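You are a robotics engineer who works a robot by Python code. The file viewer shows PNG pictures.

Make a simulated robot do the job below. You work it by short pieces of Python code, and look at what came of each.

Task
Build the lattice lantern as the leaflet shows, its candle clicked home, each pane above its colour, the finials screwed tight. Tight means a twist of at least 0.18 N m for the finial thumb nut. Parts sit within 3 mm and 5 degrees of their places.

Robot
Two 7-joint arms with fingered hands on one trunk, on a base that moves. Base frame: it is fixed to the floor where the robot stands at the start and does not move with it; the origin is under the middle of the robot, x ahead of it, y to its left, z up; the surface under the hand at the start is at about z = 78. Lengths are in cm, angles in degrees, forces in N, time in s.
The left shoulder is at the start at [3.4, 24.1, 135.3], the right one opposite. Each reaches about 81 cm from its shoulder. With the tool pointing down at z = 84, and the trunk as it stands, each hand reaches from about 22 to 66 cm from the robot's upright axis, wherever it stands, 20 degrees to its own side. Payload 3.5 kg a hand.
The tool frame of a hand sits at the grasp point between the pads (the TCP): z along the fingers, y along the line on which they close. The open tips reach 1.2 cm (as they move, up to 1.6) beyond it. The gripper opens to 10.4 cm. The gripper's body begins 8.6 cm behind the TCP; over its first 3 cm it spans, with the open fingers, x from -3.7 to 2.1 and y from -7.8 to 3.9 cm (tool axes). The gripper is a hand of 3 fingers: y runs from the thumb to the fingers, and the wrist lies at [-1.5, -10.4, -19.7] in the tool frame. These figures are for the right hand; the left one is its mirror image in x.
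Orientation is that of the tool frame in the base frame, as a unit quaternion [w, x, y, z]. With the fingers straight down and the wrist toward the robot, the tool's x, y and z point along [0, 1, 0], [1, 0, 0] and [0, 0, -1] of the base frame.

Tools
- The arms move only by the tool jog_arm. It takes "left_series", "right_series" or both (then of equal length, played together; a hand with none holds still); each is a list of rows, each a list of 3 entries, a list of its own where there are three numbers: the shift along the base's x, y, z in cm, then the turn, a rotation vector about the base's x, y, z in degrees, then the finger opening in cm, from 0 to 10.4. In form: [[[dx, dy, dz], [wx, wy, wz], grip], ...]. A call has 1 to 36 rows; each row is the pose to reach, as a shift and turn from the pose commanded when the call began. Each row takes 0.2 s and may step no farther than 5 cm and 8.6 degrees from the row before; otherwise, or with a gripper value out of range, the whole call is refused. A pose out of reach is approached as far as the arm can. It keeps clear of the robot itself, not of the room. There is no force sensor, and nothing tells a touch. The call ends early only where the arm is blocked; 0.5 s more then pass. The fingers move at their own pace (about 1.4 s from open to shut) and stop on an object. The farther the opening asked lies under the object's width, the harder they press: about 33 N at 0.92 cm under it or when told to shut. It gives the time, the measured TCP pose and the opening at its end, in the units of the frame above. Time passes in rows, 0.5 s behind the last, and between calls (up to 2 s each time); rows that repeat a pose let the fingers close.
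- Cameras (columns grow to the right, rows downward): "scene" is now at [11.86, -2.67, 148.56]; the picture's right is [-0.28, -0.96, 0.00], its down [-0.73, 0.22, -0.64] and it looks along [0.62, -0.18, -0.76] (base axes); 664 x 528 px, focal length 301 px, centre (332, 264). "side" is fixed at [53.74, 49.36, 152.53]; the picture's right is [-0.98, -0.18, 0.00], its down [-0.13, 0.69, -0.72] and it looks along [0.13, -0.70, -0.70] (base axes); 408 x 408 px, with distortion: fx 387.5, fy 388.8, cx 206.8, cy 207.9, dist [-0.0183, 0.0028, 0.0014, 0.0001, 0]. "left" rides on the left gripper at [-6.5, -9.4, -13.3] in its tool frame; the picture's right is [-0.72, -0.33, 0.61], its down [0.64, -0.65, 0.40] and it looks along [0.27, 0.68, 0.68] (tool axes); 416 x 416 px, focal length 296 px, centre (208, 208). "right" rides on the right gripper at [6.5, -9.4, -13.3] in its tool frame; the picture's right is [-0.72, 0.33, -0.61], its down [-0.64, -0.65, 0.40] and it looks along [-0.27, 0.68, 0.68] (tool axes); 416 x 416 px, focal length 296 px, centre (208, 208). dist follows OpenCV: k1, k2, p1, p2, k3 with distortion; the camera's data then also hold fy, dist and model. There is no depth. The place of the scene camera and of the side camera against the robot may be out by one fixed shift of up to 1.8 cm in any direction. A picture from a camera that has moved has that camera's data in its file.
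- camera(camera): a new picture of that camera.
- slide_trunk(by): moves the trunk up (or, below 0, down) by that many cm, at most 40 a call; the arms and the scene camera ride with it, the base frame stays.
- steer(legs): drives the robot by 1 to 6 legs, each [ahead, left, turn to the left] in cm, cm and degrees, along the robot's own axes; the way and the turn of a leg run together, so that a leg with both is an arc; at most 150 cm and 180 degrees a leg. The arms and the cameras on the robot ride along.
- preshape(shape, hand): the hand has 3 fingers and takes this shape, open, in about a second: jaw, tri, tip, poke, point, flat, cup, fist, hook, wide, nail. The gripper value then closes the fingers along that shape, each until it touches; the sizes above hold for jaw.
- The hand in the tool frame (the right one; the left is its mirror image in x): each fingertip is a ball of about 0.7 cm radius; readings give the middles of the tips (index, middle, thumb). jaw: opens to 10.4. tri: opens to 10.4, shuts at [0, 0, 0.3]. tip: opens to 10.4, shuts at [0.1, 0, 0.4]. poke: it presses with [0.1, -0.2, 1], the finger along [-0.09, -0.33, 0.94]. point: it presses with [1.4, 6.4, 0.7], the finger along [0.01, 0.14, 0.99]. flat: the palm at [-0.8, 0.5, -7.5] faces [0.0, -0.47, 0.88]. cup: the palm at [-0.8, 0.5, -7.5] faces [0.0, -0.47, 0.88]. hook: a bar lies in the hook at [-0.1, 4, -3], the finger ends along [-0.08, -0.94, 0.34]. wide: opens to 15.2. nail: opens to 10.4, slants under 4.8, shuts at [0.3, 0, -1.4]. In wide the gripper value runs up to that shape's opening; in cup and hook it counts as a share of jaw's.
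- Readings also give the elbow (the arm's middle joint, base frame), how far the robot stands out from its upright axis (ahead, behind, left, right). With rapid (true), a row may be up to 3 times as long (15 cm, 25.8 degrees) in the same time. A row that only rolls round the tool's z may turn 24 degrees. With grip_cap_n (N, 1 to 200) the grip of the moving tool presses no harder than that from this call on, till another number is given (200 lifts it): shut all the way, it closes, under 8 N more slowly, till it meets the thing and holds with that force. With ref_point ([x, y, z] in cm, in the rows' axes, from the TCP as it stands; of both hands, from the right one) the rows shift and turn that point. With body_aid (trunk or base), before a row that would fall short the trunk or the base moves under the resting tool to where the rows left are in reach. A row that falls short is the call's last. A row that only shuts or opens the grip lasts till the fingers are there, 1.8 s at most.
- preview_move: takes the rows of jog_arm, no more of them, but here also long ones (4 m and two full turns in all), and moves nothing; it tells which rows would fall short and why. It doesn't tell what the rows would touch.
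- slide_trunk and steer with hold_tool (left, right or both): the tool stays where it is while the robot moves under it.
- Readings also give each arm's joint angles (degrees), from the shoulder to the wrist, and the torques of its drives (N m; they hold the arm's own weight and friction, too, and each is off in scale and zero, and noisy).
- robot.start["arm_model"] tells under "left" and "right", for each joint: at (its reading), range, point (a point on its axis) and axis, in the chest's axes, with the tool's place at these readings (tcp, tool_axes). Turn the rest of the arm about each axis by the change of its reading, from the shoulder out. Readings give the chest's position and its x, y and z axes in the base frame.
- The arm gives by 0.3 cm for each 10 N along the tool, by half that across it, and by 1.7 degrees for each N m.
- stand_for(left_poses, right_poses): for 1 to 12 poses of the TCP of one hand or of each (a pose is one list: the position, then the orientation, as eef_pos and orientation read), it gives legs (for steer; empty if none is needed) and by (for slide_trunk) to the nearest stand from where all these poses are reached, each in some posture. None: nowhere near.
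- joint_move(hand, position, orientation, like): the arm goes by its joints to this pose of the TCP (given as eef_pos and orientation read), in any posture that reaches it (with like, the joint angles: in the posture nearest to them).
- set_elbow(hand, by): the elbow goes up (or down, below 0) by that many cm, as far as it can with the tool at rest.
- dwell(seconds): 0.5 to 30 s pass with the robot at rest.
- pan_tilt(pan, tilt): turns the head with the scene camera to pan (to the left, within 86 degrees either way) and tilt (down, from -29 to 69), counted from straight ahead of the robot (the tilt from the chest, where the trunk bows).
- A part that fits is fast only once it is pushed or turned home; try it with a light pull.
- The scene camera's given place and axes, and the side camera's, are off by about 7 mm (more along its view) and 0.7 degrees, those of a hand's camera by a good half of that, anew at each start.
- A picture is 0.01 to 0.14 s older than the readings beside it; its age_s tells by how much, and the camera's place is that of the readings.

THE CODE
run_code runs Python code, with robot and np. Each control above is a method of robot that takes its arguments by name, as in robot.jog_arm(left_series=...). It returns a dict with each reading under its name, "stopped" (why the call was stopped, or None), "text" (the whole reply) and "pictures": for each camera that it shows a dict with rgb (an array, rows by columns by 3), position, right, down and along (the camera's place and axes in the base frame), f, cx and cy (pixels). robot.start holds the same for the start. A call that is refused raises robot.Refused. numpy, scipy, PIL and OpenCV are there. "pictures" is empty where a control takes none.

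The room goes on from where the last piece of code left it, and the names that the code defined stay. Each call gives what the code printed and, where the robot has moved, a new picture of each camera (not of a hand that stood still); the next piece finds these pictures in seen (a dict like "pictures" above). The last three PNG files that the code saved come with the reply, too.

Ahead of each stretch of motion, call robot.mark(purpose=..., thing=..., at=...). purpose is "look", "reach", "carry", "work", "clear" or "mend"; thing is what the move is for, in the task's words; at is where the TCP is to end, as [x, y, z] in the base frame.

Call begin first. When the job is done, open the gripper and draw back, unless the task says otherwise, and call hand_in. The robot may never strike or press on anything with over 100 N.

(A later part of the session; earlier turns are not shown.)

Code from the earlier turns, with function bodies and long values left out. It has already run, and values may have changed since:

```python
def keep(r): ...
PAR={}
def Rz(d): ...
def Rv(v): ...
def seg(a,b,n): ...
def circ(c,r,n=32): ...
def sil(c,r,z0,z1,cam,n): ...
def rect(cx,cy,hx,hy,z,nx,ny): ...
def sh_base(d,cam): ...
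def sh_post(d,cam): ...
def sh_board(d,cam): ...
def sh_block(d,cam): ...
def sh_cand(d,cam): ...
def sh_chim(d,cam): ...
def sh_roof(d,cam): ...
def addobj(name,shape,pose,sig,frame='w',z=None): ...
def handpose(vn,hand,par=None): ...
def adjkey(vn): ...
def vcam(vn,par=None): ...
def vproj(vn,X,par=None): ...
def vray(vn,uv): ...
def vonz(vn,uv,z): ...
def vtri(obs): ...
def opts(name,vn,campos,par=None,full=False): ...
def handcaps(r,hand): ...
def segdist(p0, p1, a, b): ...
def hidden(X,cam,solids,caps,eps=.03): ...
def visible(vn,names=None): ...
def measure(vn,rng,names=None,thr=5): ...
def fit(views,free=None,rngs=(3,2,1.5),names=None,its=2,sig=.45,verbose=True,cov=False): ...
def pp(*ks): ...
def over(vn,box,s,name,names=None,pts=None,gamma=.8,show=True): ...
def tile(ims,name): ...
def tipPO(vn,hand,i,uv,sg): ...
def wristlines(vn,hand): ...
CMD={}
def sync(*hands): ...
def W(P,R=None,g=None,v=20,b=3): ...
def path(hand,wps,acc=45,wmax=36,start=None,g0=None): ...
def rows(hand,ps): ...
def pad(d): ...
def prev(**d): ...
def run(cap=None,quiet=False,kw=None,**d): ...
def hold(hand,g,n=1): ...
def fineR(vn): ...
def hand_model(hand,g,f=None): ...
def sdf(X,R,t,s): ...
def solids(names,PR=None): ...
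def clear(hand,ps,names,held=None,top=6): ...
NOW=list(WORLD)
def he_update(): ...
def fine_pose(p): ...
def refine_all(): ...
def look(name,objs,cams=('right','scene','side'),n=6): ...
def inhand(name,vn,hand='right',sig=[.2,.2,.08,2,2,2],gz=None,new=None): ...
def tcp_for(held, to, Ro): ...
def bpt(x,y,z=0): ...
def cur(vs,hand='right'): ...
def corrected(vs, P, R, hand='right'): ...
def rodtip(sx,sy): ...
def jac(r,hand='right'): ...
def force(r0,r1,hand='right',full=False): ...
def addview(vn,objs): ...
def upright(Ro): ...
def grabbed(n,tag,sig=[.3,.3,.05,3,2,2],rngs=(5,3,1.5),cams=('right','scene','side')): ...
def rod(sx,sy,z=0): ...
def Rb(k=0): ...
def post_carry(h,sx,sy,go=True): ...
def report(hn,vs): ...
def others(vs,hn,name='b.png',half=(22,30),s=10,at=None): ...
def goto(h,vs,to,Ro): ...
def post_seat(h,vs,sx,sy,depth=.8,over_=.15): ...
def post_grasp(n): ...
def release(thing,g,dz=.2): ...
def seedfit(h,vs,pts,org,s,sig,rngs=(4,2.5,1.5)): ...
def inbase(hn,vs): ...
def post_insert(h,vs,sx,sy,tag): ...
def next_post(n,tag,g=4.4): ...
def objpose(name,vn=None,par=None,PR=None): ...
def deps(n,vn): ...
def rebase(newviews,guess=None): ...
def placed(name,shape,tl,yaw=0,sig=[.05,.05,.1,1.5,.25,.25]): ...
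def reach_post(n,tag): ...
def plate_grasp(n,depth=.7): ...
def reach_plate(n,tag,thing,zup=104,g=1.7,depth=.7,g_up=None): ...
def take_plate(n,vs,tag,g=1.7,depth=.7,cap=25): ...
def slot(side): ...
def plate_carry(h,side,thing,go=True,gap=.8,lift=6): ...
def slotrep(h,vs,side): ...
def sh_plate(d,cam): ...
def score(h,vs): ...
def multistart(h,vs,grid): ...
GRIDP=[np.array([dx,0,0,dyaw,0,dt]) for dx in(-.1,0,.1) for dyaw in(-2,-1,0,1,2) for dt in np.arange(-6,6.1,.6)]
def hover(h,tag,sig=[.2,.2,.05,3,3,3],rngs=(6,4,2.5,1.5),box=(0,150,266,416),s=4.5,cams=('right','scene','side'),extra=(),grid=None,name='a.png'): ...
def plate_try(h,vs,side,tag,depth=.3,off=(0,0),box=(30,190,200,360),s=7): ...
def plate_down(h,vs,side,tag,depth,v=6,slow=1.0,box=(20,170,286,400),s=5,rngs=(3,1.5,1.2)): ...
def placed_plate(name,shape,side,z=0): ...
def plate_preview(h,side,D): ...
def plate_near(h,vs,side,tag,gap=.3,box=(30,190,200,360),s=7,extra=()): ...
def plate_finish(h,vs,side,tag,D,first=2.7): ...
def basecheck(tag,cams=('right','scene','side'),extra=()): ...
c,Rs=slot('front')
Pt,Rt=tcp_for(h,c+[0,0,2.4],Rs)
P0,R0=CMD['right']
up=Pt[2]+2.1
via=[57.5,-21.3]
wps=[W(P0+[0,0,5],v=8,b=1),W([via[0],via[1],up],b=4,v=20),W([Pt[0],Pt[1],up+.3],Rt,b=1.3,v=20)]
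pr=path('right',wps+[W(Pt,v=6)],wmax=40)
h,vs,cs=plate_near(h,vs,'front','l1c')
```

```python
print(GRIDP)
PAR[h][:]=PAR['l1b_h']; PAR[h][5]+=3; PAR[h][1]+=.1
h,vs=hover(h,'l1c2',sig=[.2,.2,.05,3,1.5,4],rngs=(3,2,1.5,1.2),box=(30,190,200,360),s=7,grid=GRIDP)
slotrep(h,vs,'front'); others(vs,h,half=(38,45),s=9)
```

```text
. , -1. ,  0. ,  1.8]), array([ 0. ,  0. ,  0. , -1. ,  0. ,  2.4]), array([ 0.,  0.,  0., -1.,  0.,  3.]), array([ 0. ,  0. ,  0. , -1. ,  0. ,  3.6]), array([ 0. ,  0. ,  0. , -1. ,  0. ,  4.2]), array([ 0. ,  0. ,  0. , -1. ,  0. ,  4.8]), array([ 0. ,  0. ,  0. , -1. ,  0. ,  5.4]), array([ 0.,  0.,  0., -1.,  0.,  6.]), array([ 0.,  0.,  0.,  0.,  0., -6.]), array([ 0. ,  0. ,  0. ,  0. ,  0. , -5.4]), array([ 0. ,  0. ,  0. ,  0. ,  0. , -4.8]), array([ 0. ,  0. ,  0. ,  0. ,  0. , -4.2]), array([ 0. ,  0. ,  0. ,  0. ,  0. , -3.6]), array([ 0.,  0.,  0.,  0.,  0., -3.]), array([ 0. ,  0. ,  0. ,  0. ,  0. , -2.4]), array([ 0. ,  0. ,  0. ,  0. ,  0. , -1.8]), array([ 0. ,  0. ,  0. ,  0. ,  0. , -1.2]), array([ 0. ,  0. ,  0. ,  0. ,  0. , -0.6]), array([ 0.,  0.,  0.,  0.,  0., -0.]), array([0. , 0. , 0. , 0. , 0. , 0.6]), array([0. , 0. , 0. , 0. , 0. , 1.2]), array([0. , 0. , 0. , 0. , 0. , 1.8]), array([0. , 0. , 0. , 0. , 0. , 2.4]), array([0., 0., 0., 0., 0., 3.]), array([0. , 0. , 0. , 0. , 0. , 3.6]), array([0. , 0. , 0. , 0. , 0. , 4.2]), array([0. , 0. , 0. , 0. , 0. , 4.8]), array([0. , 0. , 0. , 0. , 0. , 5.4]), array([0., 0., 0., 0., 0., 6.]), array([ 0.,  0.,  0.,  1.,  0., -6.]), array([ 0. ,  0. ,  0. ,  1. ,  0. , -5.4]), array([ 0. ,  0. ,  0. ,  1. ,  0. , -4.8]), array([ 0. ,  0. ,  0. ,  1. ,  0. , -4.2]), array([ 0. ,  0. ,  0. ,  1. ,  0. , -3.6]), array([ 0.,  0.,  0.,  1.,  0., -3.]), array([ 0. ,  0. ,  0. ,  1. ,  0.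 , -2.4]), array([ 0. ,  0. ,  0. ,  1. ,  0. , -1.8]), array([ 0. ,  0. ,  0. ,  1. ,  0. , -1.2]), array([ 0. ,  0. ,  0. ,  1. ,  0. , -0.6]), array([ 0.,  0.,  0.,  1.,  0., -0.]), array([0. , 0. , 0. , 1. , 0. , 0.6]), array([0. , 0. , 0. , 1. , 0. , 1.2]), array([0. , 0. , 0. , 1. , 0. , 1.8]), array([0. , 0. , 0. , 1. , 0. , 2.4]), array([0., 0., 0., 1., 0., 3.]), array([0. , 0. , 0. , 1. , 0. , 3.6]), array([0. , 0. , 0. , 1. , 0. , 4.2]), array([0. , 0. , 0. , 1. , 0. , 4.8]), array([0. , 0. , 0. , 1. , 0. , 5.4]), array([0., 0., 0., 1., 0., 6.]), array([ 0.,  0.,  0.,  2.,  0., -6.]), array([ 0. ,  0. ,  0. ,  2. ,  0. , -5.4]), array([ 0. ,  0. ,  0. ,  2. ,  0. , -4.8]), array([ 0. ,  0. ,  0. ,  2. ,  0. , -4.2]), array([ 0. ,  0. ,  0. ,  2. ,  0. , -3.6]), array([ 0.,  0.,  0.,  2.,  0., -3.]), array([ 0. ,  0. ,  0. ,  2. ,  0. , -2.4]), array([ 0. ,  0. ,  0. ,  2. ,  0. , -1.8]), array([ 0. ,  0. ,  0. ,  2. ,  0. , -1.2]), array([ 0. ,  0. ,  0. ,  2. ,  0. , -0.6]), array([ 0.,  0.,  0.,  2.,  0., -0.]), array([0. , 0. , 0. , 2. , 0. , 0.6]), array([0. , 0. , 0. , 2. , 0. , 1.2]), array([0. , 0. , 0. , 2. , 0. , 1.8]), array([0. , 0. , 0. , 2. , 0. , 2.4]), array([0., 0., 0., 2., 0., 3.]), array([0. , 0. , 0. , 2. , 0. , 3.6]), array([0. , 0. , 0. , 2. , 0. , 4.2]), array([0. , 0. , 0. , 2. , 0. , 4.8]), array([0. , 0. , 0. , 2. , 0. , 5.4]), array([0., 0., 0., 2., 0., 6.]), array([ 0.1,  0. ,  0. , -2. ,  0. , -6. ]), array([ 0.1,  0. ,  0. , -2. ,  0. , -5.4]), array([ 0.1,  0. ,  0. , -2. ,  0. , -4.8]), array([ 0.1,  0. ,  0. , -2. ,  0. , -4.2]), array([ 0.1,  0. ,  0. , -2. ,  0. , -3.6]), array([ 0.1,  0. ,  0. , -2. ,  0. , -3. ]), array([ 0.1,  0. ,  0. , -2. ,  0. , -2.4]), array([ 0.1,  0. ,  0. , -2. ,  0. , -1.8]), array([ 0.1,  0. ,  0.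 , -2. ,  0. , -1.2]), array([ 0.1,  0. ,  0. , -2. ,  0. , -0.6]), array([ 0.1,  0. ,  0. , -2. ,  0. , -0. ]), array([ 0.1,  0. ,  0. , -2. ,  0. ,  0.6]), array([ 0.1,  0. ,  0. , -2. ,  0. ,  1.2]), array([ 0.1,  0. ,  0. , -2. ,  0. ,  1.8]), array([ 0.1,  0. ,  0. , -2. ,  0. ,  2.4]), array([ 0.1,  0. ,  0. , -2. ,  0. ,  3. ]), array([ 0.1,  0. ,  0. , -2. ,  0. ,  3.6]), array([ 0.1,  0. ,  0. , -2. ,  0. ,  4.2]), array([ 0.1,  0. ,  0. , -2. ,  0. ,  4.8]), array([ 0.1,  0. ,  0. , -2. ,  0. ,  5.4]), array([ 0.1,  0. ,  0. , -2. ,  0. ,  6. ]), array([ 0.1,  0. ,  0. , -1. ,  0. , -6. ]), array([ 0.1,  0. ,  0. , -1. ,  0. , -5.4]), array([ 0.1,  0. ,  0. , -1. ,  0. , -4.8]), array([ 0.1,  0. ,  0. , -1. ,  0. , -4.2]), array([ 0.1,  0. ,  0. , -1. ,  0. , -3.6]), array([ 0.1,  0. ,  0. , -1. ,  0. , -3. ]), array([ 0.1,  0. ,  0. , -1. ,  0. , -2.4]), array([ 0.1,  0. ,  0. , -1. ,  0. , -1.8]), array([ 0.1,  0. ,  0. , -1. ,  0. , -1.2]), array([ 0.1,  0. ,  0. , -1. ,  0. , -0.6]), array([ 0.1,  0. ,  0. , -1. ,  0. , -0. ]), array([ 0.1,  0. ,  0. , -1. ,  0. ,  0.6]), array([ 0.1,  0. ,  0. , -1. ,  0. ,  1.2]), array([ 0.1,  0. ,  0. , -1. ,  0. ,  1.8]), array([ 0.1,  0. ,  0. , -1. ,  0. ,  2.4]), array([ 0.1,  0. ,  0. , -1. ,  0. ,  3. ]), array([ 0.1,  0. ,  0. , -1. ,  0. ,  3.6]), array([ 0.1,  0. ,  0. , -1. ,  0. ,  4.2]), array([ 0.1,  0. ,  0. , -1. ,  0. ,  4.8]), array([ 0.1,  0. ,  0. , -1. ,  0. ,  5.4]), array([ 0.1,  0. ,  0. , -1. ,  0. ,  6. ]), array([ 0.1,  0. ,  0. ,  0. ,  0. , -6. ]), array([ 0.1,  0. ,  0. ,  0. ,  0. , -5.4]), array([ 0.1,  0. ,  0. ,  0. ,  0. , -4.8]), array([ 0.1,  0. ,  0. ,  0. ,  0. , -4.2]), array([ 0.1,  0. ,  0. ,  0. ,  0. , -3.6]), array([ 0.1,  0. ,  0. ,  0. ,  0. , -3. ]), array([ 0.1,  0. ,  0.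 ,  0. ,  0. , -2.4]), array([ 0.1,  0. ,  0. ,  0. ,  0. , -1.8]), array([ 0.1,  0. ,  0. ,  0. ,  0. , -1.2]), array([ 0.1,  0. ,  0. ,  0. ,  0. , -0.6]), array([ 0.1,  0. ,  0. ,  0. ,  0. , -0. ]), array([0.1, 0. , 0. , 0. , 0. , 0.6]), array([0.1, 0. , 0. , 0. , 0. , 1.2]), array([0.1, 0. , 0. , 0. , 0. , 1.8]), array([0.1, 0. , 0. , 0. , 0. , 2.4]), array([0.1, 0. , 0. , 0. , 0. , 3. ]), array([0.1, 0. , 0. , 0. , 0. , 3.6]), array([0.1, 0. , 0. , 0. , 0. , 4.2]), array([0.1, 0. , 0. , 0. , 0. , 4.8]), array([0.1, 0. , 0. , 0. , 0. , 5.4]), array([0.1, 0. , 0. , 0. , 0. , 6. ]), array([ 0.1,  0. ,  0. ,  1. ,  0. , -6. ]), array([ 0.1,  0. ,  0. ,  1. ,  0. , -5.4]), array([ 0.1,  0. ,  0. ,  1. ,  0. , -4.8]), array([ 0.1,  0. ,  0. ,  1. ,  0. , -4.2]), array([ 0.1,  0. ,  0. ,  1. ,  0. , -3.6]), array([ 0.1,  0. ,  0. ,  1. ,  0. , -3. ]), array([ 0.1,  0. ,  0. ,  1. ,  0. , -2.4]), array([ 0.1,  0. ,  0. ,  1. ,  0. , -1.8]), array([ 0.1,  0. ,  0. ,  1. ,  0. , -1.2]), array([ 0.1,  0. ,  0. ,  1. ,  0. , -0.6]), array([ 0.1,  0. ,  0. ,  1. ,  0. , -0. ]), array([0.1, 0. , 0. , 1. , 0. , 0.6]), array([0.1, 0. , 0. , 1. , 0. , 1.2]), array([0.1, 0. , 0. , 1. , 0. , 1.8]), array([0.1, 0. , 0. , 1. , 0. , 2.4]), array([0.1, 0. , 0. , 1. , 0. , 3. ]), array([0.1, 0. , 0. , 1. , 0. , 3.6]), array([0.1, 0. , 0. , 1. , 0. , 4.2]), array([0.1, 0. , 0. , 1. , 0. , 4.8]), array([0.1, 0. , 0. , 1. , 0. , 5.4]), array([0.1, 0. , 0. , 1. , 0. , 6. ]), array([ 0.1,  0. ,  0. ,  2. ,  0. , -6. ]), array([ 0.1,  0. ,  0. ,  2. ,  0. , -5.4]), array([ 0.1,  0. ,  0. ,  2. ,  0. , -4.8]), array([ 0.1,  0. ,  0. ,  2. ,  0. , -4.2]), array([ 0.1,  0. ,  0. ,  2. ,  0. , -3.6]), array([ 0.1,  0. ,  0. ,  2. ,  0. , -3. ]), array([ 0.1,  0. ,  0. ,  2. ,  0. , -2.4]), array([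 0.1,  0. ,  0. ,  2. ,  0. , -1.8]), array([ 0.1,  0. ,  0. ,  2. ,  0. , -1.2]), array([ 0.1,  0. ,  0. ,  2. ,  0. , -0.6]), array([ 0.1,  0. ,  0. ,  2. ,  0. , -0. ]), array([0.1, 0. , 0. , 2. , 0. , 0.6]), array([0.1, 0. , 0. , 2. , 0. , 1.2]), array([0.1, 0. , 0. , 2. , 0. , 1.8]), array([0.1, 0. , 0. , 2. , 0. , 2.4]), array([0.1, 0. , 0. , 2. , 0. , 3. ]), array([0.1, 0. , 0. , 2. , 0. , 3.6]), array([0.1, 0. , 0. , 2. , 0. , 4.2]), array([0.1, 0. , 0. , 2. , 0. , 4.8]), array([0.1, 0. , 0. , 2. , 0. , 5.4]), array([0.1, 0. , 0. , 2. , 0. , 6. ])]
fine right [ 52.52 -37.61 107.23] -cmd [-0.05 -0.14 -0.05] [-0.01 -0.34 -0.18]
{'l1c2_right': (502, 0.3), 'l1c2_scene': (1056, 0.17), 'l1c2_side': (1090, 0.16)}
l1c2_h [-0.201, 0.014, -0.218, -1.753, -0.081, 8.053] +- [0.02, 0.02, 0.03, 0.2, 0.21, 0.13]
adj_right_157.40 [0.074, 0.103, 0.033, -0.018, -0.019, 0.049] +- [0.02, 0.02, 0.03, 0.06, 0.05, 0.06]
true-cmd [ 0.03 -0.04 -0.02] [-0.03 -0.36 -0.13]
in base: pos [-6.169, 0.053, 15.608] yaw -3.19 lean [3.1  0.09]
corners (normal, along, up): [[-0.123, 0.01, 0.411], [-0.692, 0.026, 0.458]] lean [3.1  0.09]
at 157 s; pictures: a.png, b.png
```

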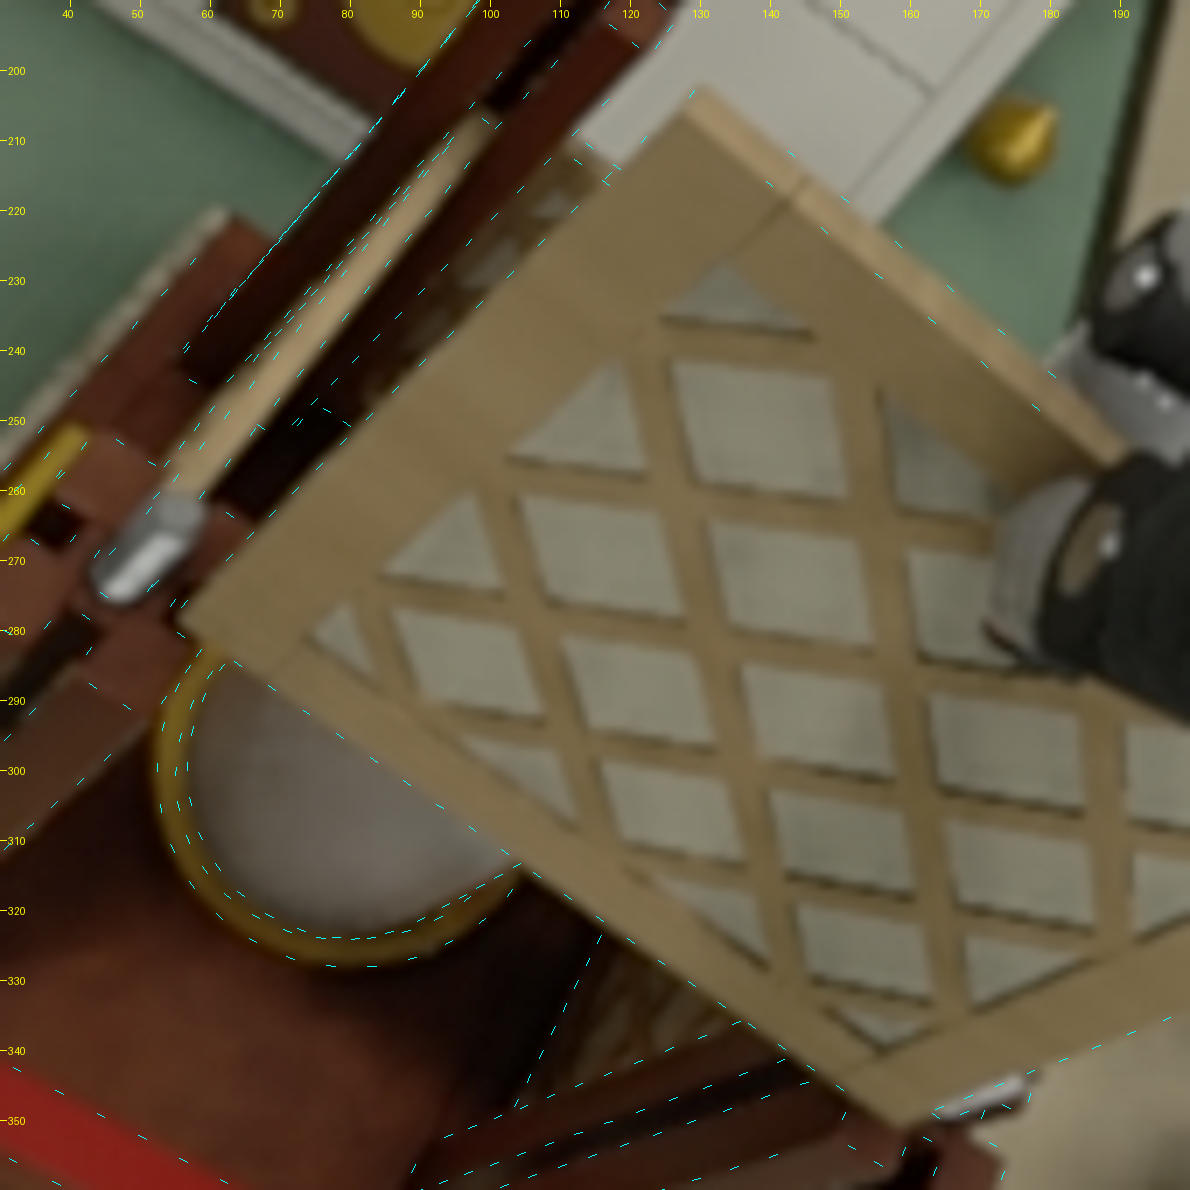

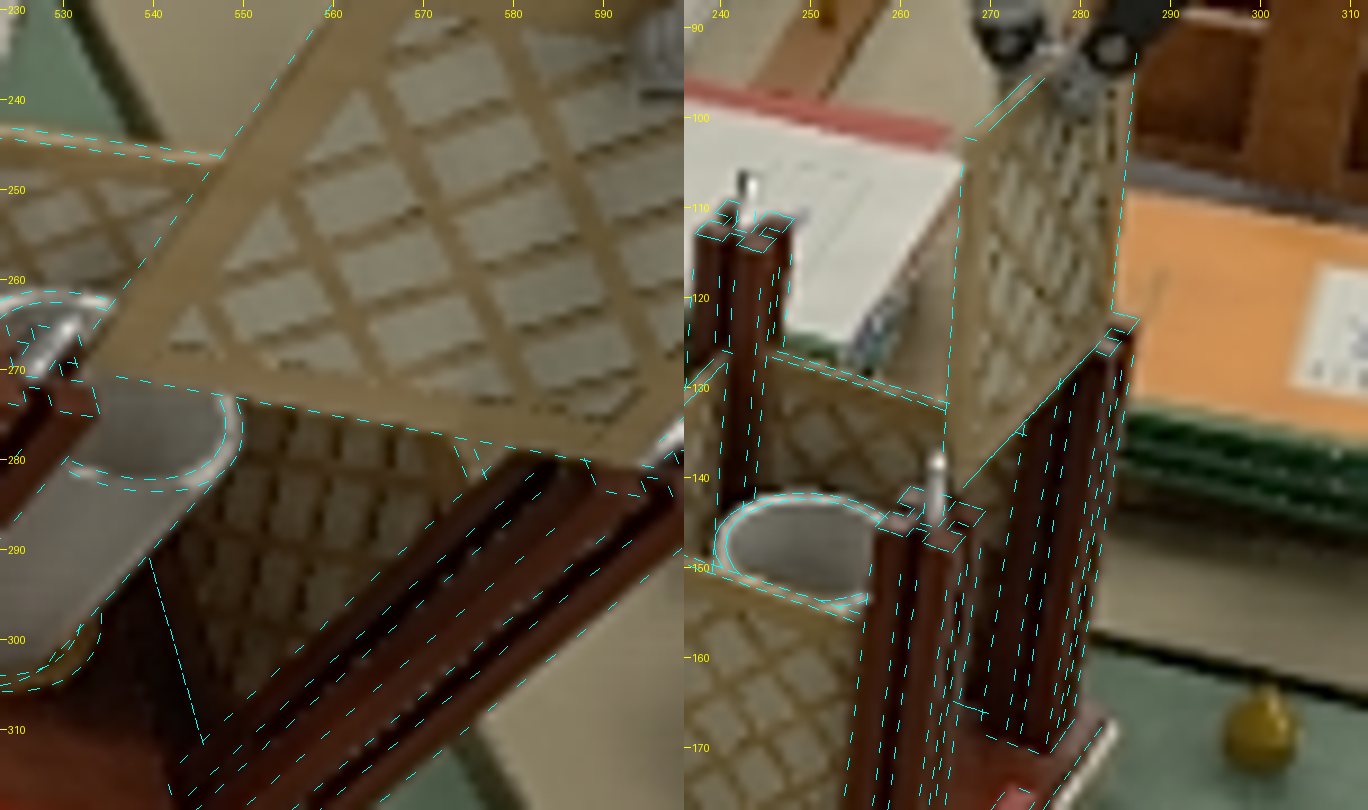

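```python
def plate_align(h,vs,side,tag,gap=.3,box=(30,190,200,360),s=7):
    c,Rs=slot(side); Pt,Rt=goto(h,vs,c+[0,0,gap],Rs); P0=CMD['right'][0]
    r=run(right=path('right',[W([Pt[0],Pt[1],max(Pt[2],Pt[2]*.15+P0[2]*.85)],Rt,v=2.5,b=.3),W(Pt,v=2.5)] if P0[2]-Pt[2]>.5 else [W(Pt,Rt,v=2)],wmax=12))
    h,vs=hover(h,tag,sig=[.15,.15,.04,2,1,3],rngs=(3,2,1.5,1.2),box=box,s=s,grid=GRIDP); cs=slotrep(h,vs,side); others(vs,h,half=(38,45),s=9)
    return h,vs,cs
h,vs,cs=plate_align(h,vs,'front','l1c3')
```

```text
t=158.6 stopped=None 
 right P=[ 52.41 -37.57 107.22] yaw=-17.60 zaxis=[0.13, -0.046, -0.99] w=0.00 tips=[[0.62, 0.41, 0.39], [-0.92, 0.39, 0.32], [0.16, -0.8, 0.21]]
  q=[65.4, 115.9, -75.1, 132.6, 48.6, -46.3, 66.6] tau=[2.12, 6.65, 5.43, 0.66, -0.6, 0.41, -0.12] elbow=[14.14, -43.74, 133.22]
 robot=[11.0, 8.26, 8.3] chest=[13.87, 8.69, 127.54]
  err right [ 0.   -0.13  0.05] [-0.04 -0.2  -0.  ]
fine right [ 52.42 -37.45 107.08] -cmd [ 0.01 -0.01 -0.09] [-0.03 -0.14  0.16]
{'l1c3_right': (464, 0.32), 'l1c3_scene': (1062, 0.17), 'l1c3_side': (1091, 0.16)}
l1c3_h [-0.188, 0.026, -0.218, -1.905, -0.262, 8.355] +- [0.02, 0.02, 0.03, 0.2, 0.2, 0.13]
adj_right_158.60 [0.009, -0.038, 0.017, -0.042, 0.022, -0.03] +- [0.02, 0.02, 0.02, 0.06, 0.05, 0.06]
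true-cmd [ 0.01 -0.05 -0.07] [-0.07 -0.12  0.13]
in base: pos [-5.848, -0.027, 15.424] yaw 0.11 lean [0.5  0.31]
corners (normal, along, up): [[-0.095, -0.063, 0.223], [-0.079, -0.062, 0.278]] lean [0.5  0.31]
at 159 s; pictures: scene, right, side, a.png, b.png
```

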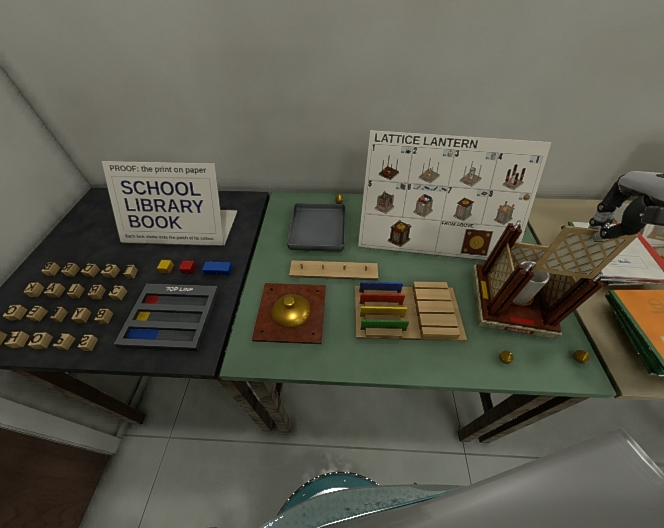

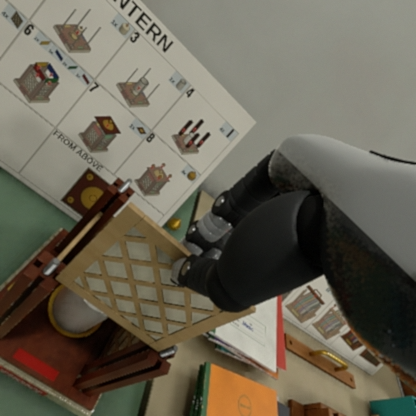

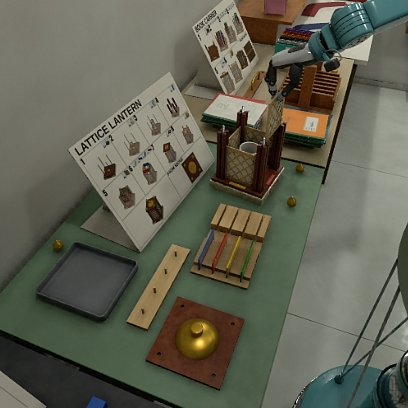

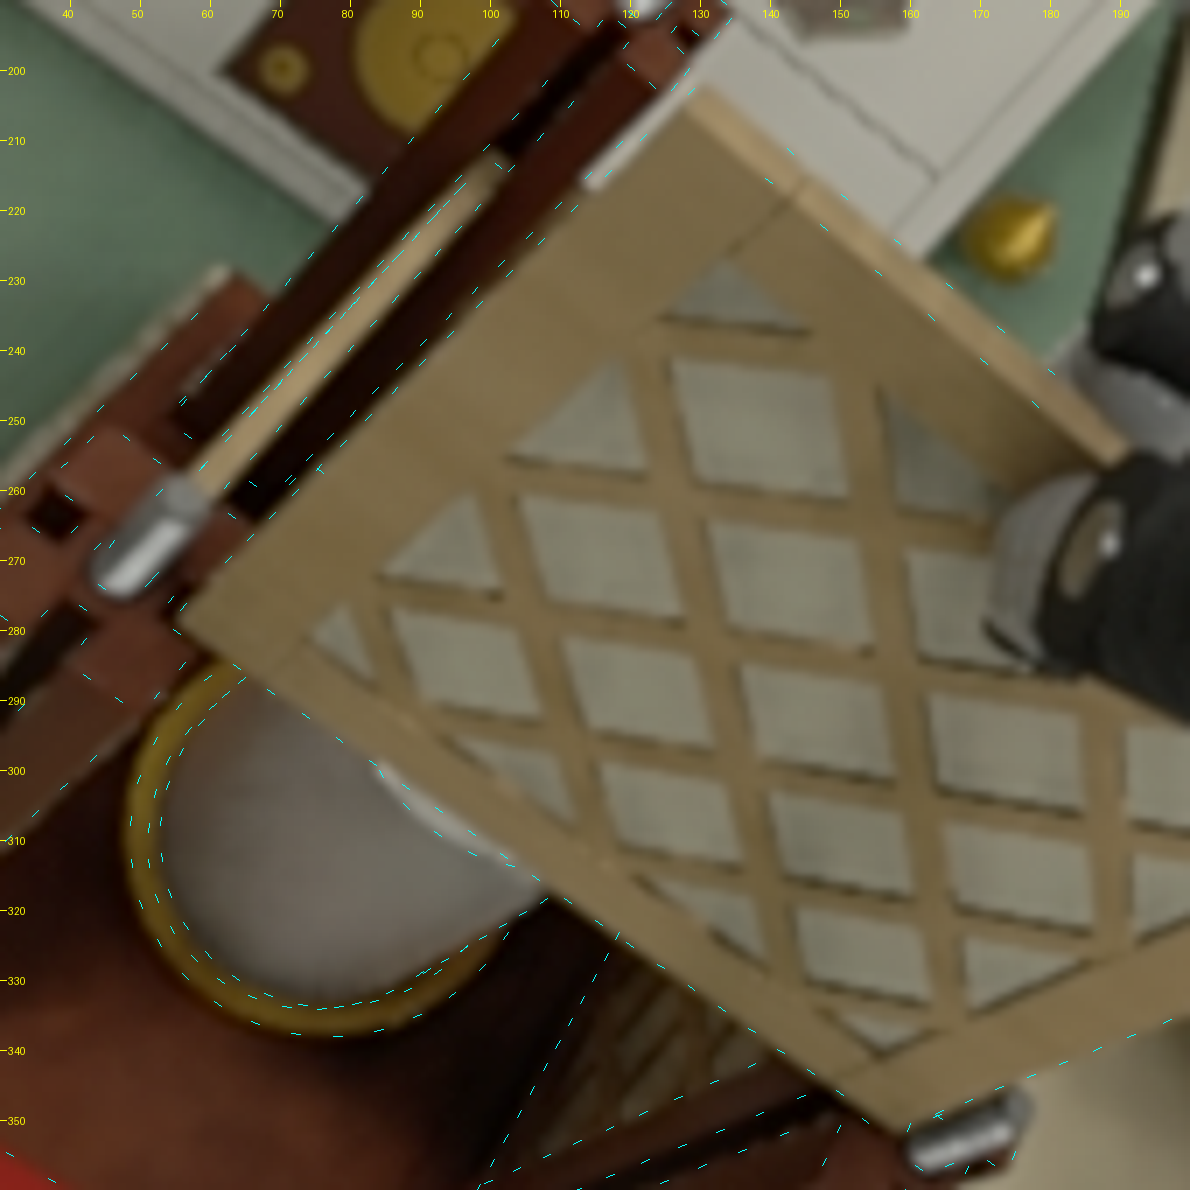

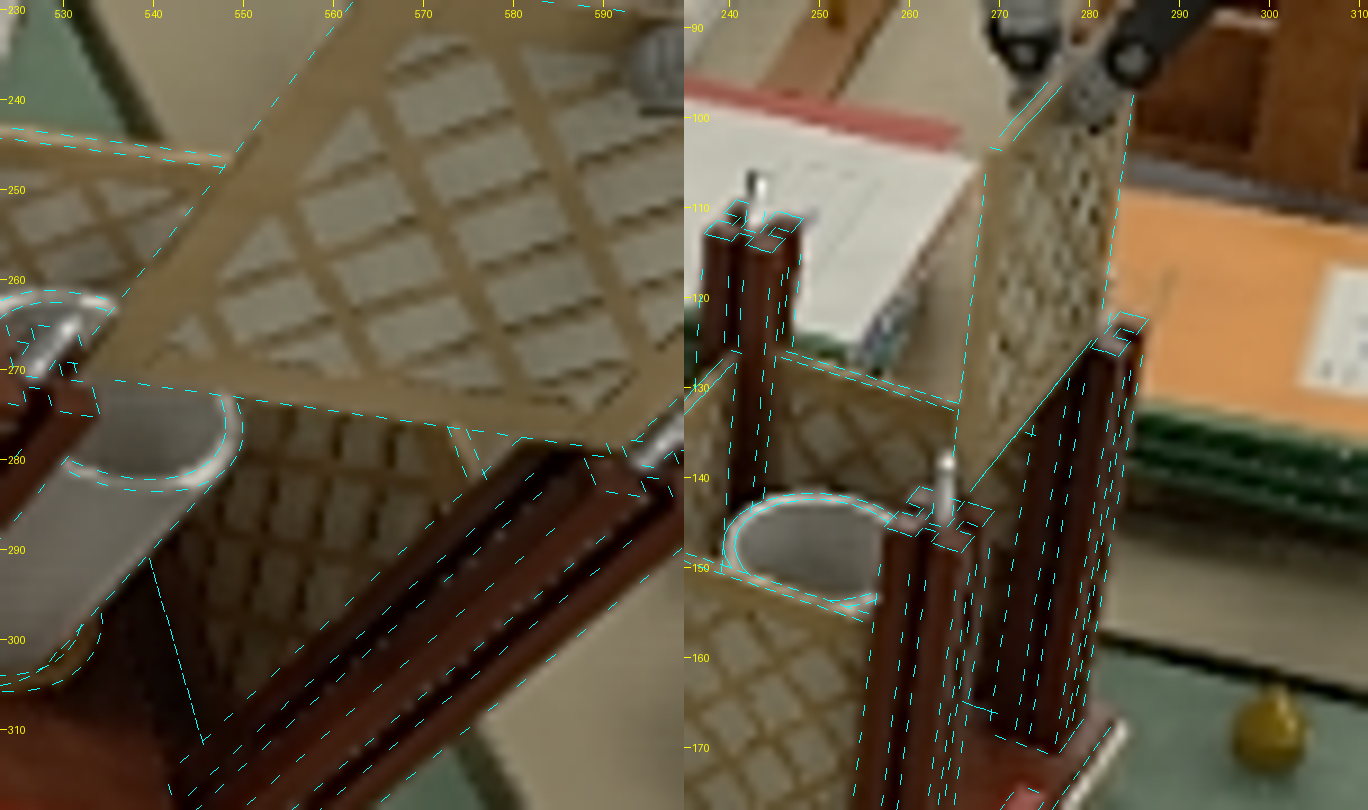

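```python
h,vs,cs=plate_try(h,vs,'front','l1d')
```

```text
t=159.5 stopped=None 
 right P=[ 52.32 -37.51 106.59] yaw=-17.73 zaxis=[0.141, -0.04, -0.989] w=0.00 tips=[[0.62, 0.41, 0.39], [-1.02, 0.48, 0.31], [0.16, -0.8, 0.21]]
  q=[65.7, 115.9, -76.8, 132.5, 46.5, -45.0, 68.1] tau=[1.11, 4.87, 6.01, 0.33, -0.49, 0.27, -0.14] elbow=[14.06, -44.13, 133.04]
 robot=[11.0, 8.26, 8.3] chest=[13.86, 8.69, 127.54]
  err right [-0.09 -0.08 -0.03] [ 0.15 -0.25  0.03]
F [ 1.66 -0.25 -2.47]
fine right [ 52.43 -37.46 106.53] -cmd [ 0.03 -0.03 -0.09] [ 0.19 -0.15  0.24]
{'l1d_right': (463, 0.33), 'l1d_scene': (1053, 0.16), 'l1d_side': (1092, 0.16)}
l1d_h [-0.2, 0.011, -0.201, -2.209, -0.637, 8.461] +- [0.03, 0.04, 0.04, 0.23, 0.27, 0.14]
adj_right_159.50 [-0.008, 0.017, 0.043, -0.029, -0.028, 0.004] +- [0.02, 0.02, 0.03, 0.06, 0.05, 0.06]
true-cmd [ 0.02 -0.02 -0.04] [ 0.16 -0.18  0.24]
in base: pos [-5.804, 0.04, 14.915] yaw -0.20 lean [0.13 0.08]
corners (normal, along, up): [[-0.024, 0.005, -0.266], [-0.063, 0.005, -0.251]] lean [0.13 0.08]
at 160 s; pictures: scene, right, side, a.png
```

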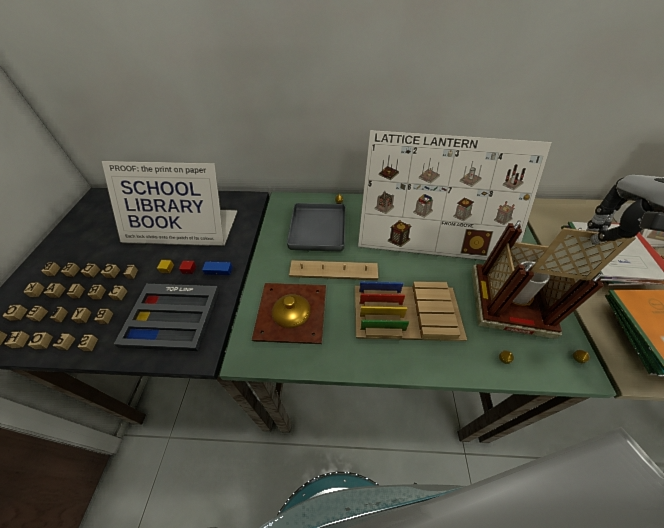

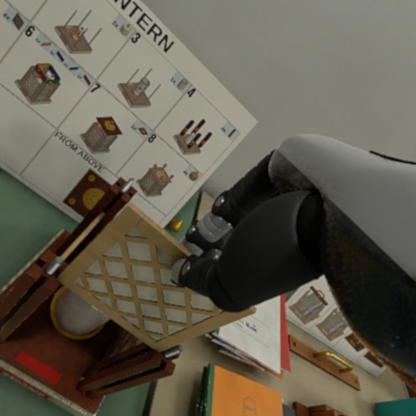

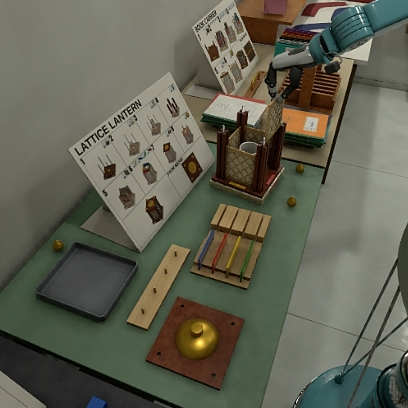

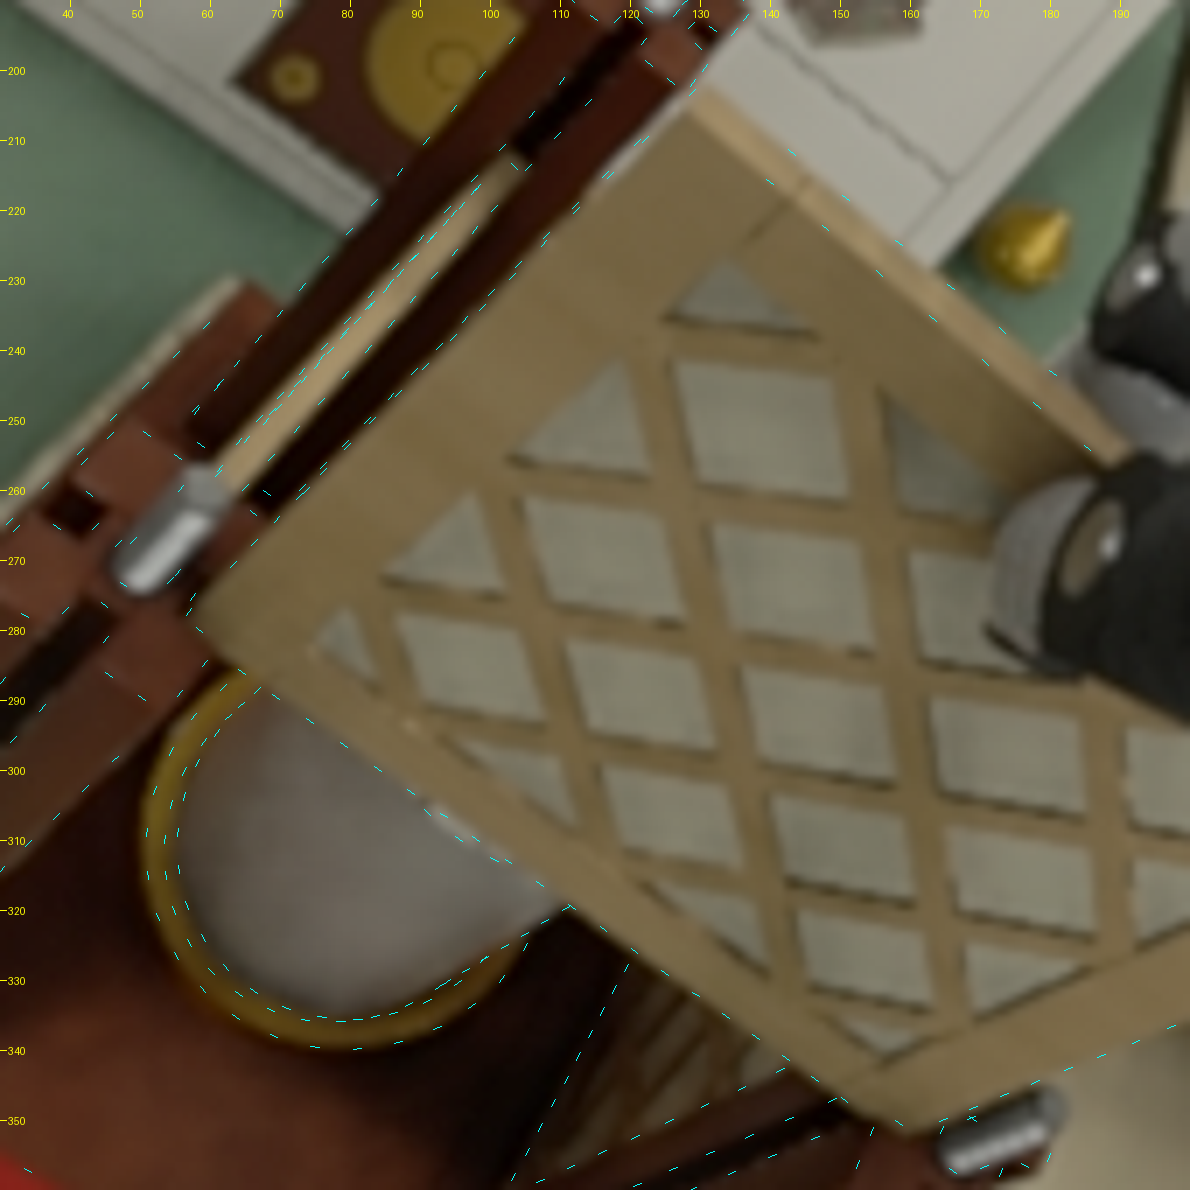

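```python
P0,R0=CMD['right']; pr=path('right',[W(P0-[0,0,15],v=9)]); clear('right',pr,NOW)
ok='every row' in prev(right=pr)['text']
if ok: h,vs,cs=plate_finish(h,vs,'front','l1',15.15)
```

```text
clear: [('chimB', (1.95, 'fing', 10)), ('base', (2.59, 'palm', 10)), ('Q_FR', (2.75, 'fing', 8)), ('Q_FL', (2.99, 'thumb', 10)), ('LR', (3.84, 'fing', 10)), ('LL', (4.06, 'fing', 10))]
10 rows: every row is in reach
right fingertips at the last pose, as now bent (base frame): [[53.0, -37.1, 91.2], [52.5, -38.6, 91.3], [51.7, -37.1, 91.3]]
t=160.7 stopped=None 
 right P=[ 52.31 -37.42 104.2 ] yaw=-17.73 zaxis=[0.141, -0.04, -0.989] w=0.00 tips=[[0.62, 0.41, 0.39], [-1.02, 0.48, 0.31], [0.16, -0.8, 0.21]]
  q=[65.7, 114.1, -81.7, 132.0, 39.5, -43.5, 72.8] tau=[1.29, 5.5, 5.4, 0.48, -0.64, 0.34, -0.14] elbow=[15.07, -44.45, 132.58]
 robot=[11.0, 8.26, 8.3] chest=[13.86, 8.69, 127.54]
  err right [-0.11  0.03  0.02] [ 0.12 -0.11 -0.19]
F [ 0.33 -0.17 -0.12]
fine right [ 52.32 -37.49 104.24] -cmd [-0.1  -0.04  0.06] [ 0.08 -0.01 -0.03]
{'l1e_right': (430, 0.33), 'l1e_scene': (1047, 0.17), 'l1e_side': (1069, 0.16)}
l1e_h [-0.212, 0.033, -0.189, -2.44, -0.817, 8.309] +- [0.02, 0.02, 0.04, 0.23, 0.24, 0.14]
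adj_right_160.70 [0.069, 0.136, -0.062, 0.002, -0.016, 0.041] +- [0.02, 0.02, 0.02, 0.06, 0.06, 0.06]
true-cmd [-0.03  0.1  -0.  ] [ 0.08 -0.03  0.01]
in base: pos [-5.855, 0.095, 12.524] yaw -0.45 lean [-0.03  0.28]
corners (normal, along, up): [[-0.052, 0.06, -2.674], [-0.136, 0.06, -2.625]] lean [-0.03  0.28]
t=163.2 stopped=None 
 right P=[ 52.41 -37.64  91.72] yaw=-16.92 zaxis=[0.142, -0.034, -0.989] w=0.00 tips=[[0.62, 0.41, 0.39], [-1.05, 0.46, 0.44], [0.16, -0.8, 0.21]]
  q=[66.3, 100.6, -105.5, 120.5, 4.7, -37.9, 100.9] tau=[1.23, 5.69, 3.67, 0.14, -0.24, -0.5, -0.28] elbow=[20.76, -45.22, 128.08]
 robot=[11.0, 8.27, 8.3] chest=[13.8, 8.84, 127.53]
  err right [-0.07 -0.05  0.14] [ 0.11 -0.08  0.19]
F [-2.4  -2.54 -1.61]
fine right [ 52.38 -37.6   91.73] -cmd [-0.1  -0.01  0.15] [-0.07 -0.23  0.  ]
{'l1f_right': (328, 0.38), 'l1f_scene': (916, 0.17), 'l1f_side': (983, 0.16)}
l1f_h [-0.201, 0.033, -0.173, -2.724, -0.68, 8.725] +- [0.06, 0.1, 0.08, 0.47, 0.89, 0.21]
adj_right_163.20 [0.123, 0.063, -0.061, -0.036, 0.082, 0.01] +- [0.01, 0.01, 0.01, 0.06, 0.05, 0.06]
true-cmd [0.02 0.05 0.09] [-0.11 -0.14  0.01]
in base: pos [-5.731, 0.019, 0.034] yaw -0.25 lean [ 0.25 -0.04]
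corners (normal, along, up): [[0.054, -0.016, -15.136], [0.006, -0.016, -15.143]] lean [ 0.25 -0.04]
at 163 s; pictures: scene, right, side, a.png, b.png
```

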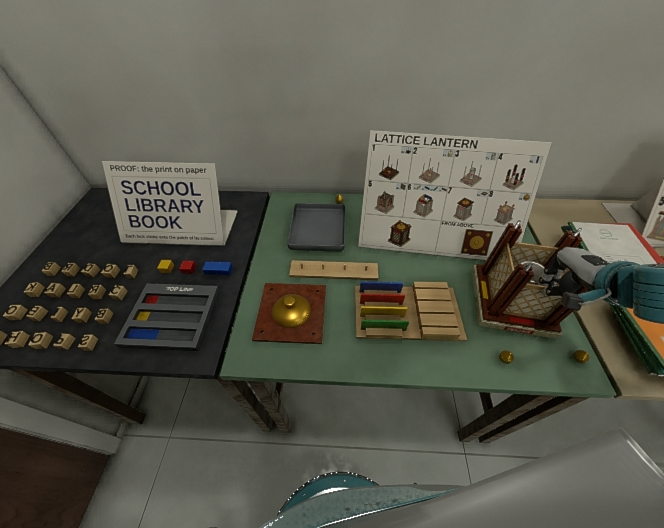

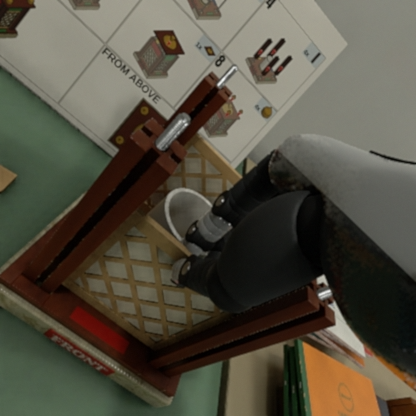

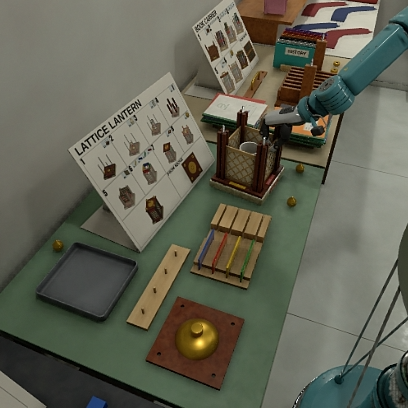

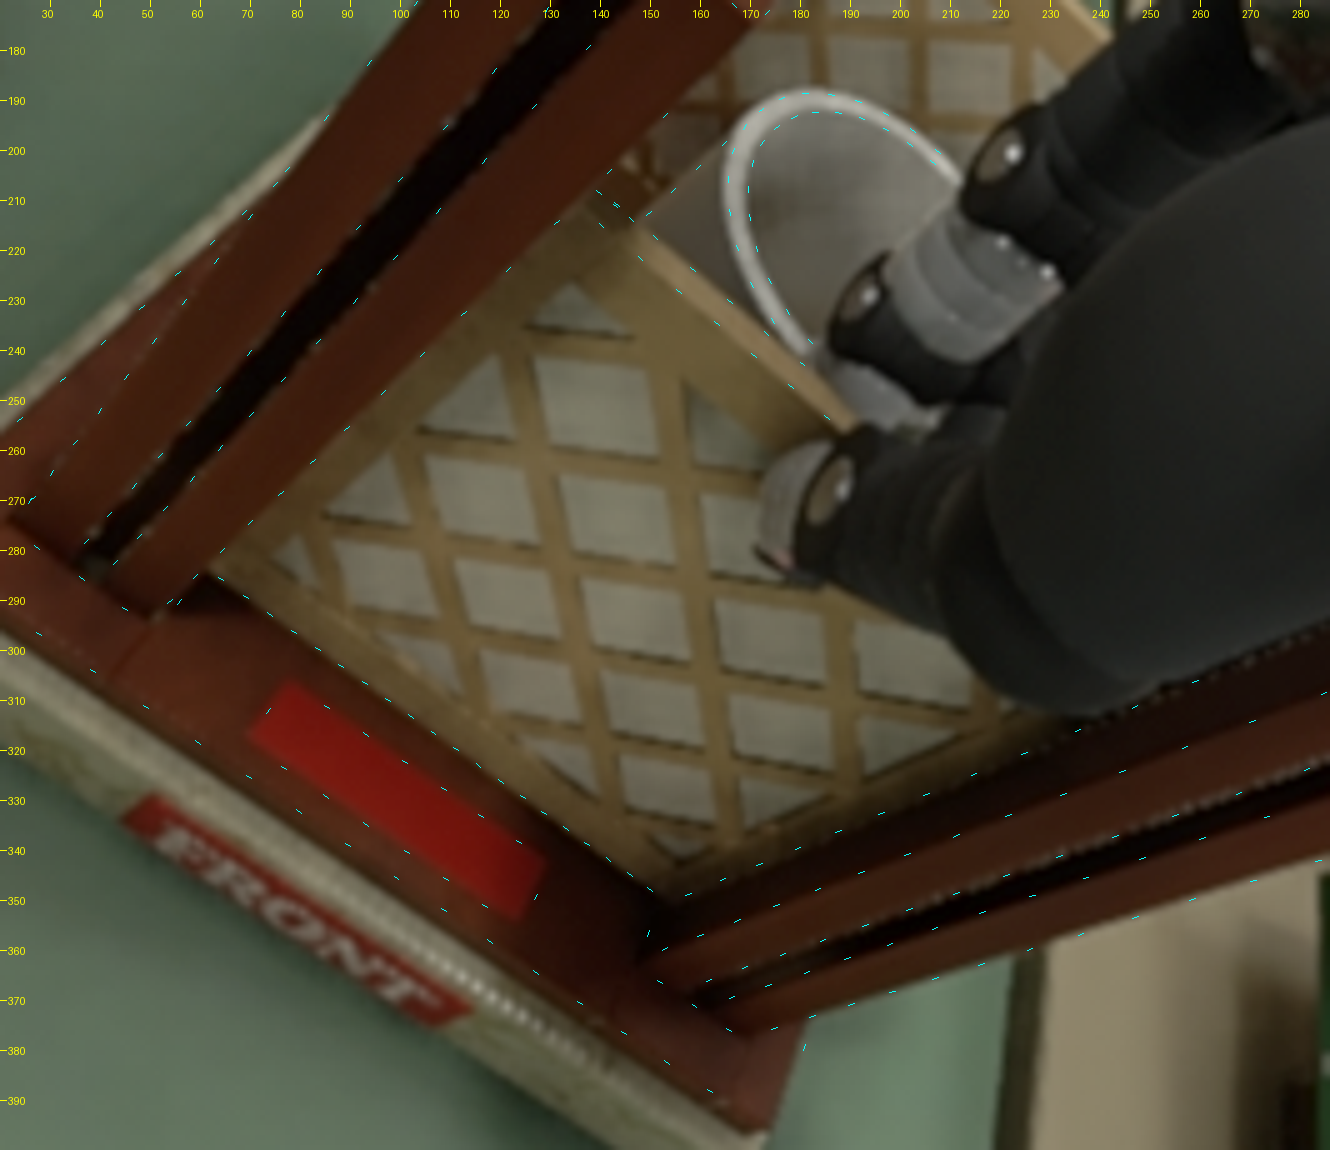

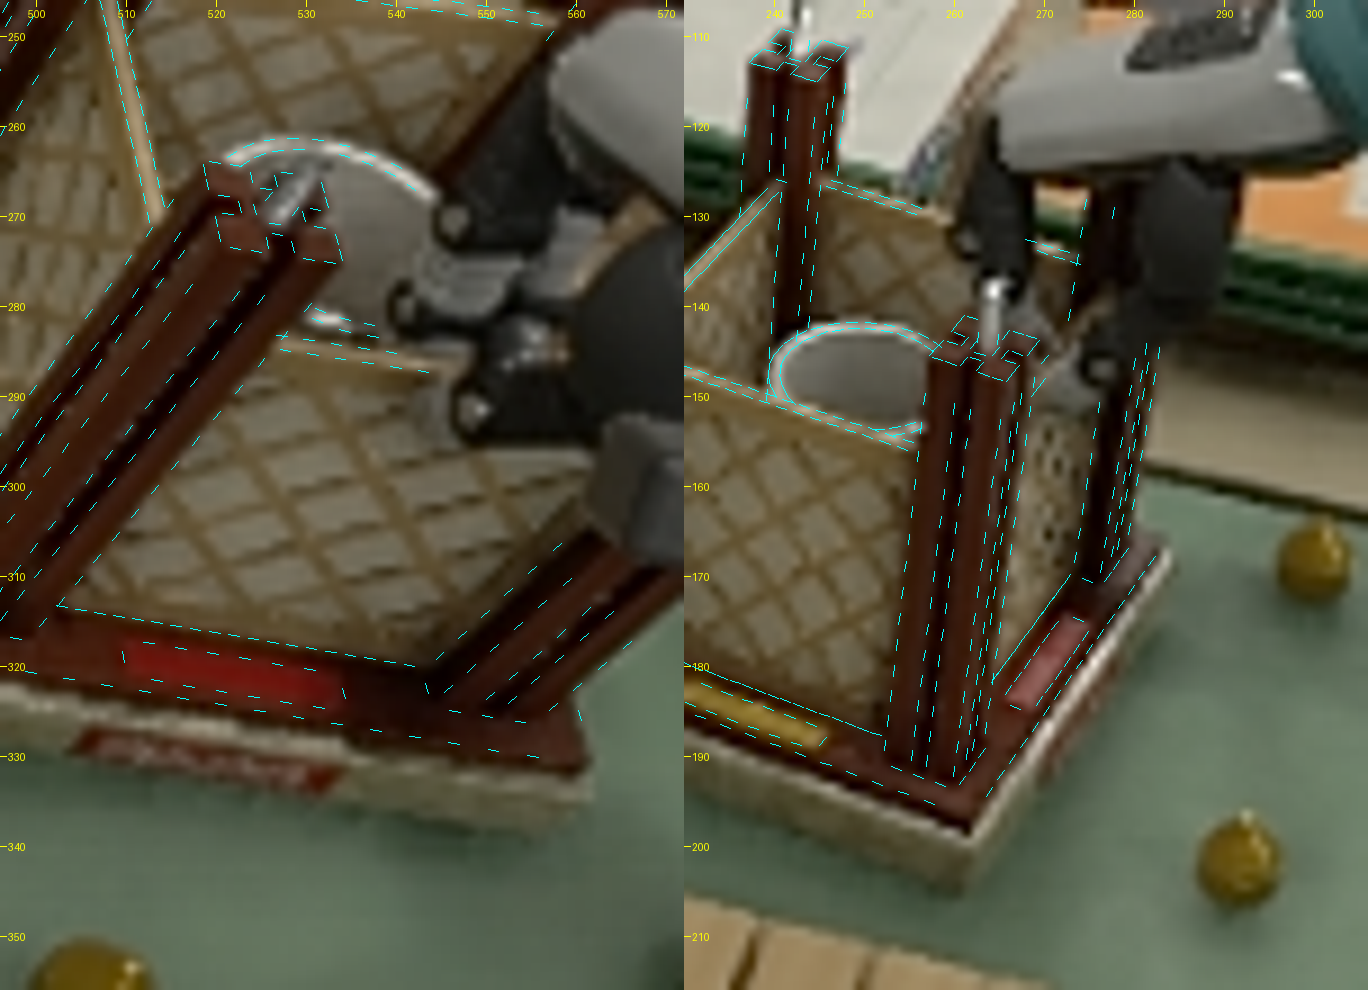

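```python
placed_plate('LF','lat','front'); release('lattice',1.7,dz=.05); vs,moved=basecheck('l1g',extra=('LF',))
print(moved,NOW)
for g in (1.7,1.4):
    Pg,Rg=plate_grasp('pB',.7); print(Pg)
    clear('right',path('right',[W(Pg,Rg,g=g,v=4)],start=(Pg+[0,0,3],Rg),g0=g),NOW)
```

```text
fine right [ 52.45 -37.63  91.53] -cmd [-0.02 -0.04 -0.1 ] [-0.06 -0.07  0.01]
base shift [-0.02 -0.05  0.06]
LF [-5.751, -0.0, 0.047, -0.047, -0.001, -0.094] +- [0.03, 0.05, 0.05, 0.25, 0.19, 0.16]
False ['base', 'pG', 'pY', 'pR', 'pB', 'roof', 'pboard', 'rack', 'blkL', 'blkP', 'chimB', 'Q_BR', 'Q_BL', 'Q_FR', 'Q_FL', 'LB', 'LR', 'LL', 'LF']
[64.5  -8.41 82.32]
clear: [('pB', (0.51, 'thumb', 7)), ('pR', (0.7, 'thumb', 8)), ('blkP', (0.88, 'thumb', 8)), ('rack', (2.47, 'fing', 8)), ('table', (2.95, 'fing', 8)), ('pboard', (3.28, 'fing', 8))]
[64.5  -8.41 82.32]
clear: [('pB', (0.36, 'thumb', 7)), ('pR', (0.83, 'thumb', 8)), ('blkP', (0.88, 'fing', 8)), ('rack', (2.47, 'fing', 8)), ('table', (2.95, 'fing', 8)), ('pboard', (3.38, 'fing', 8))]
at 165 s; pictures: scene, right, side
```

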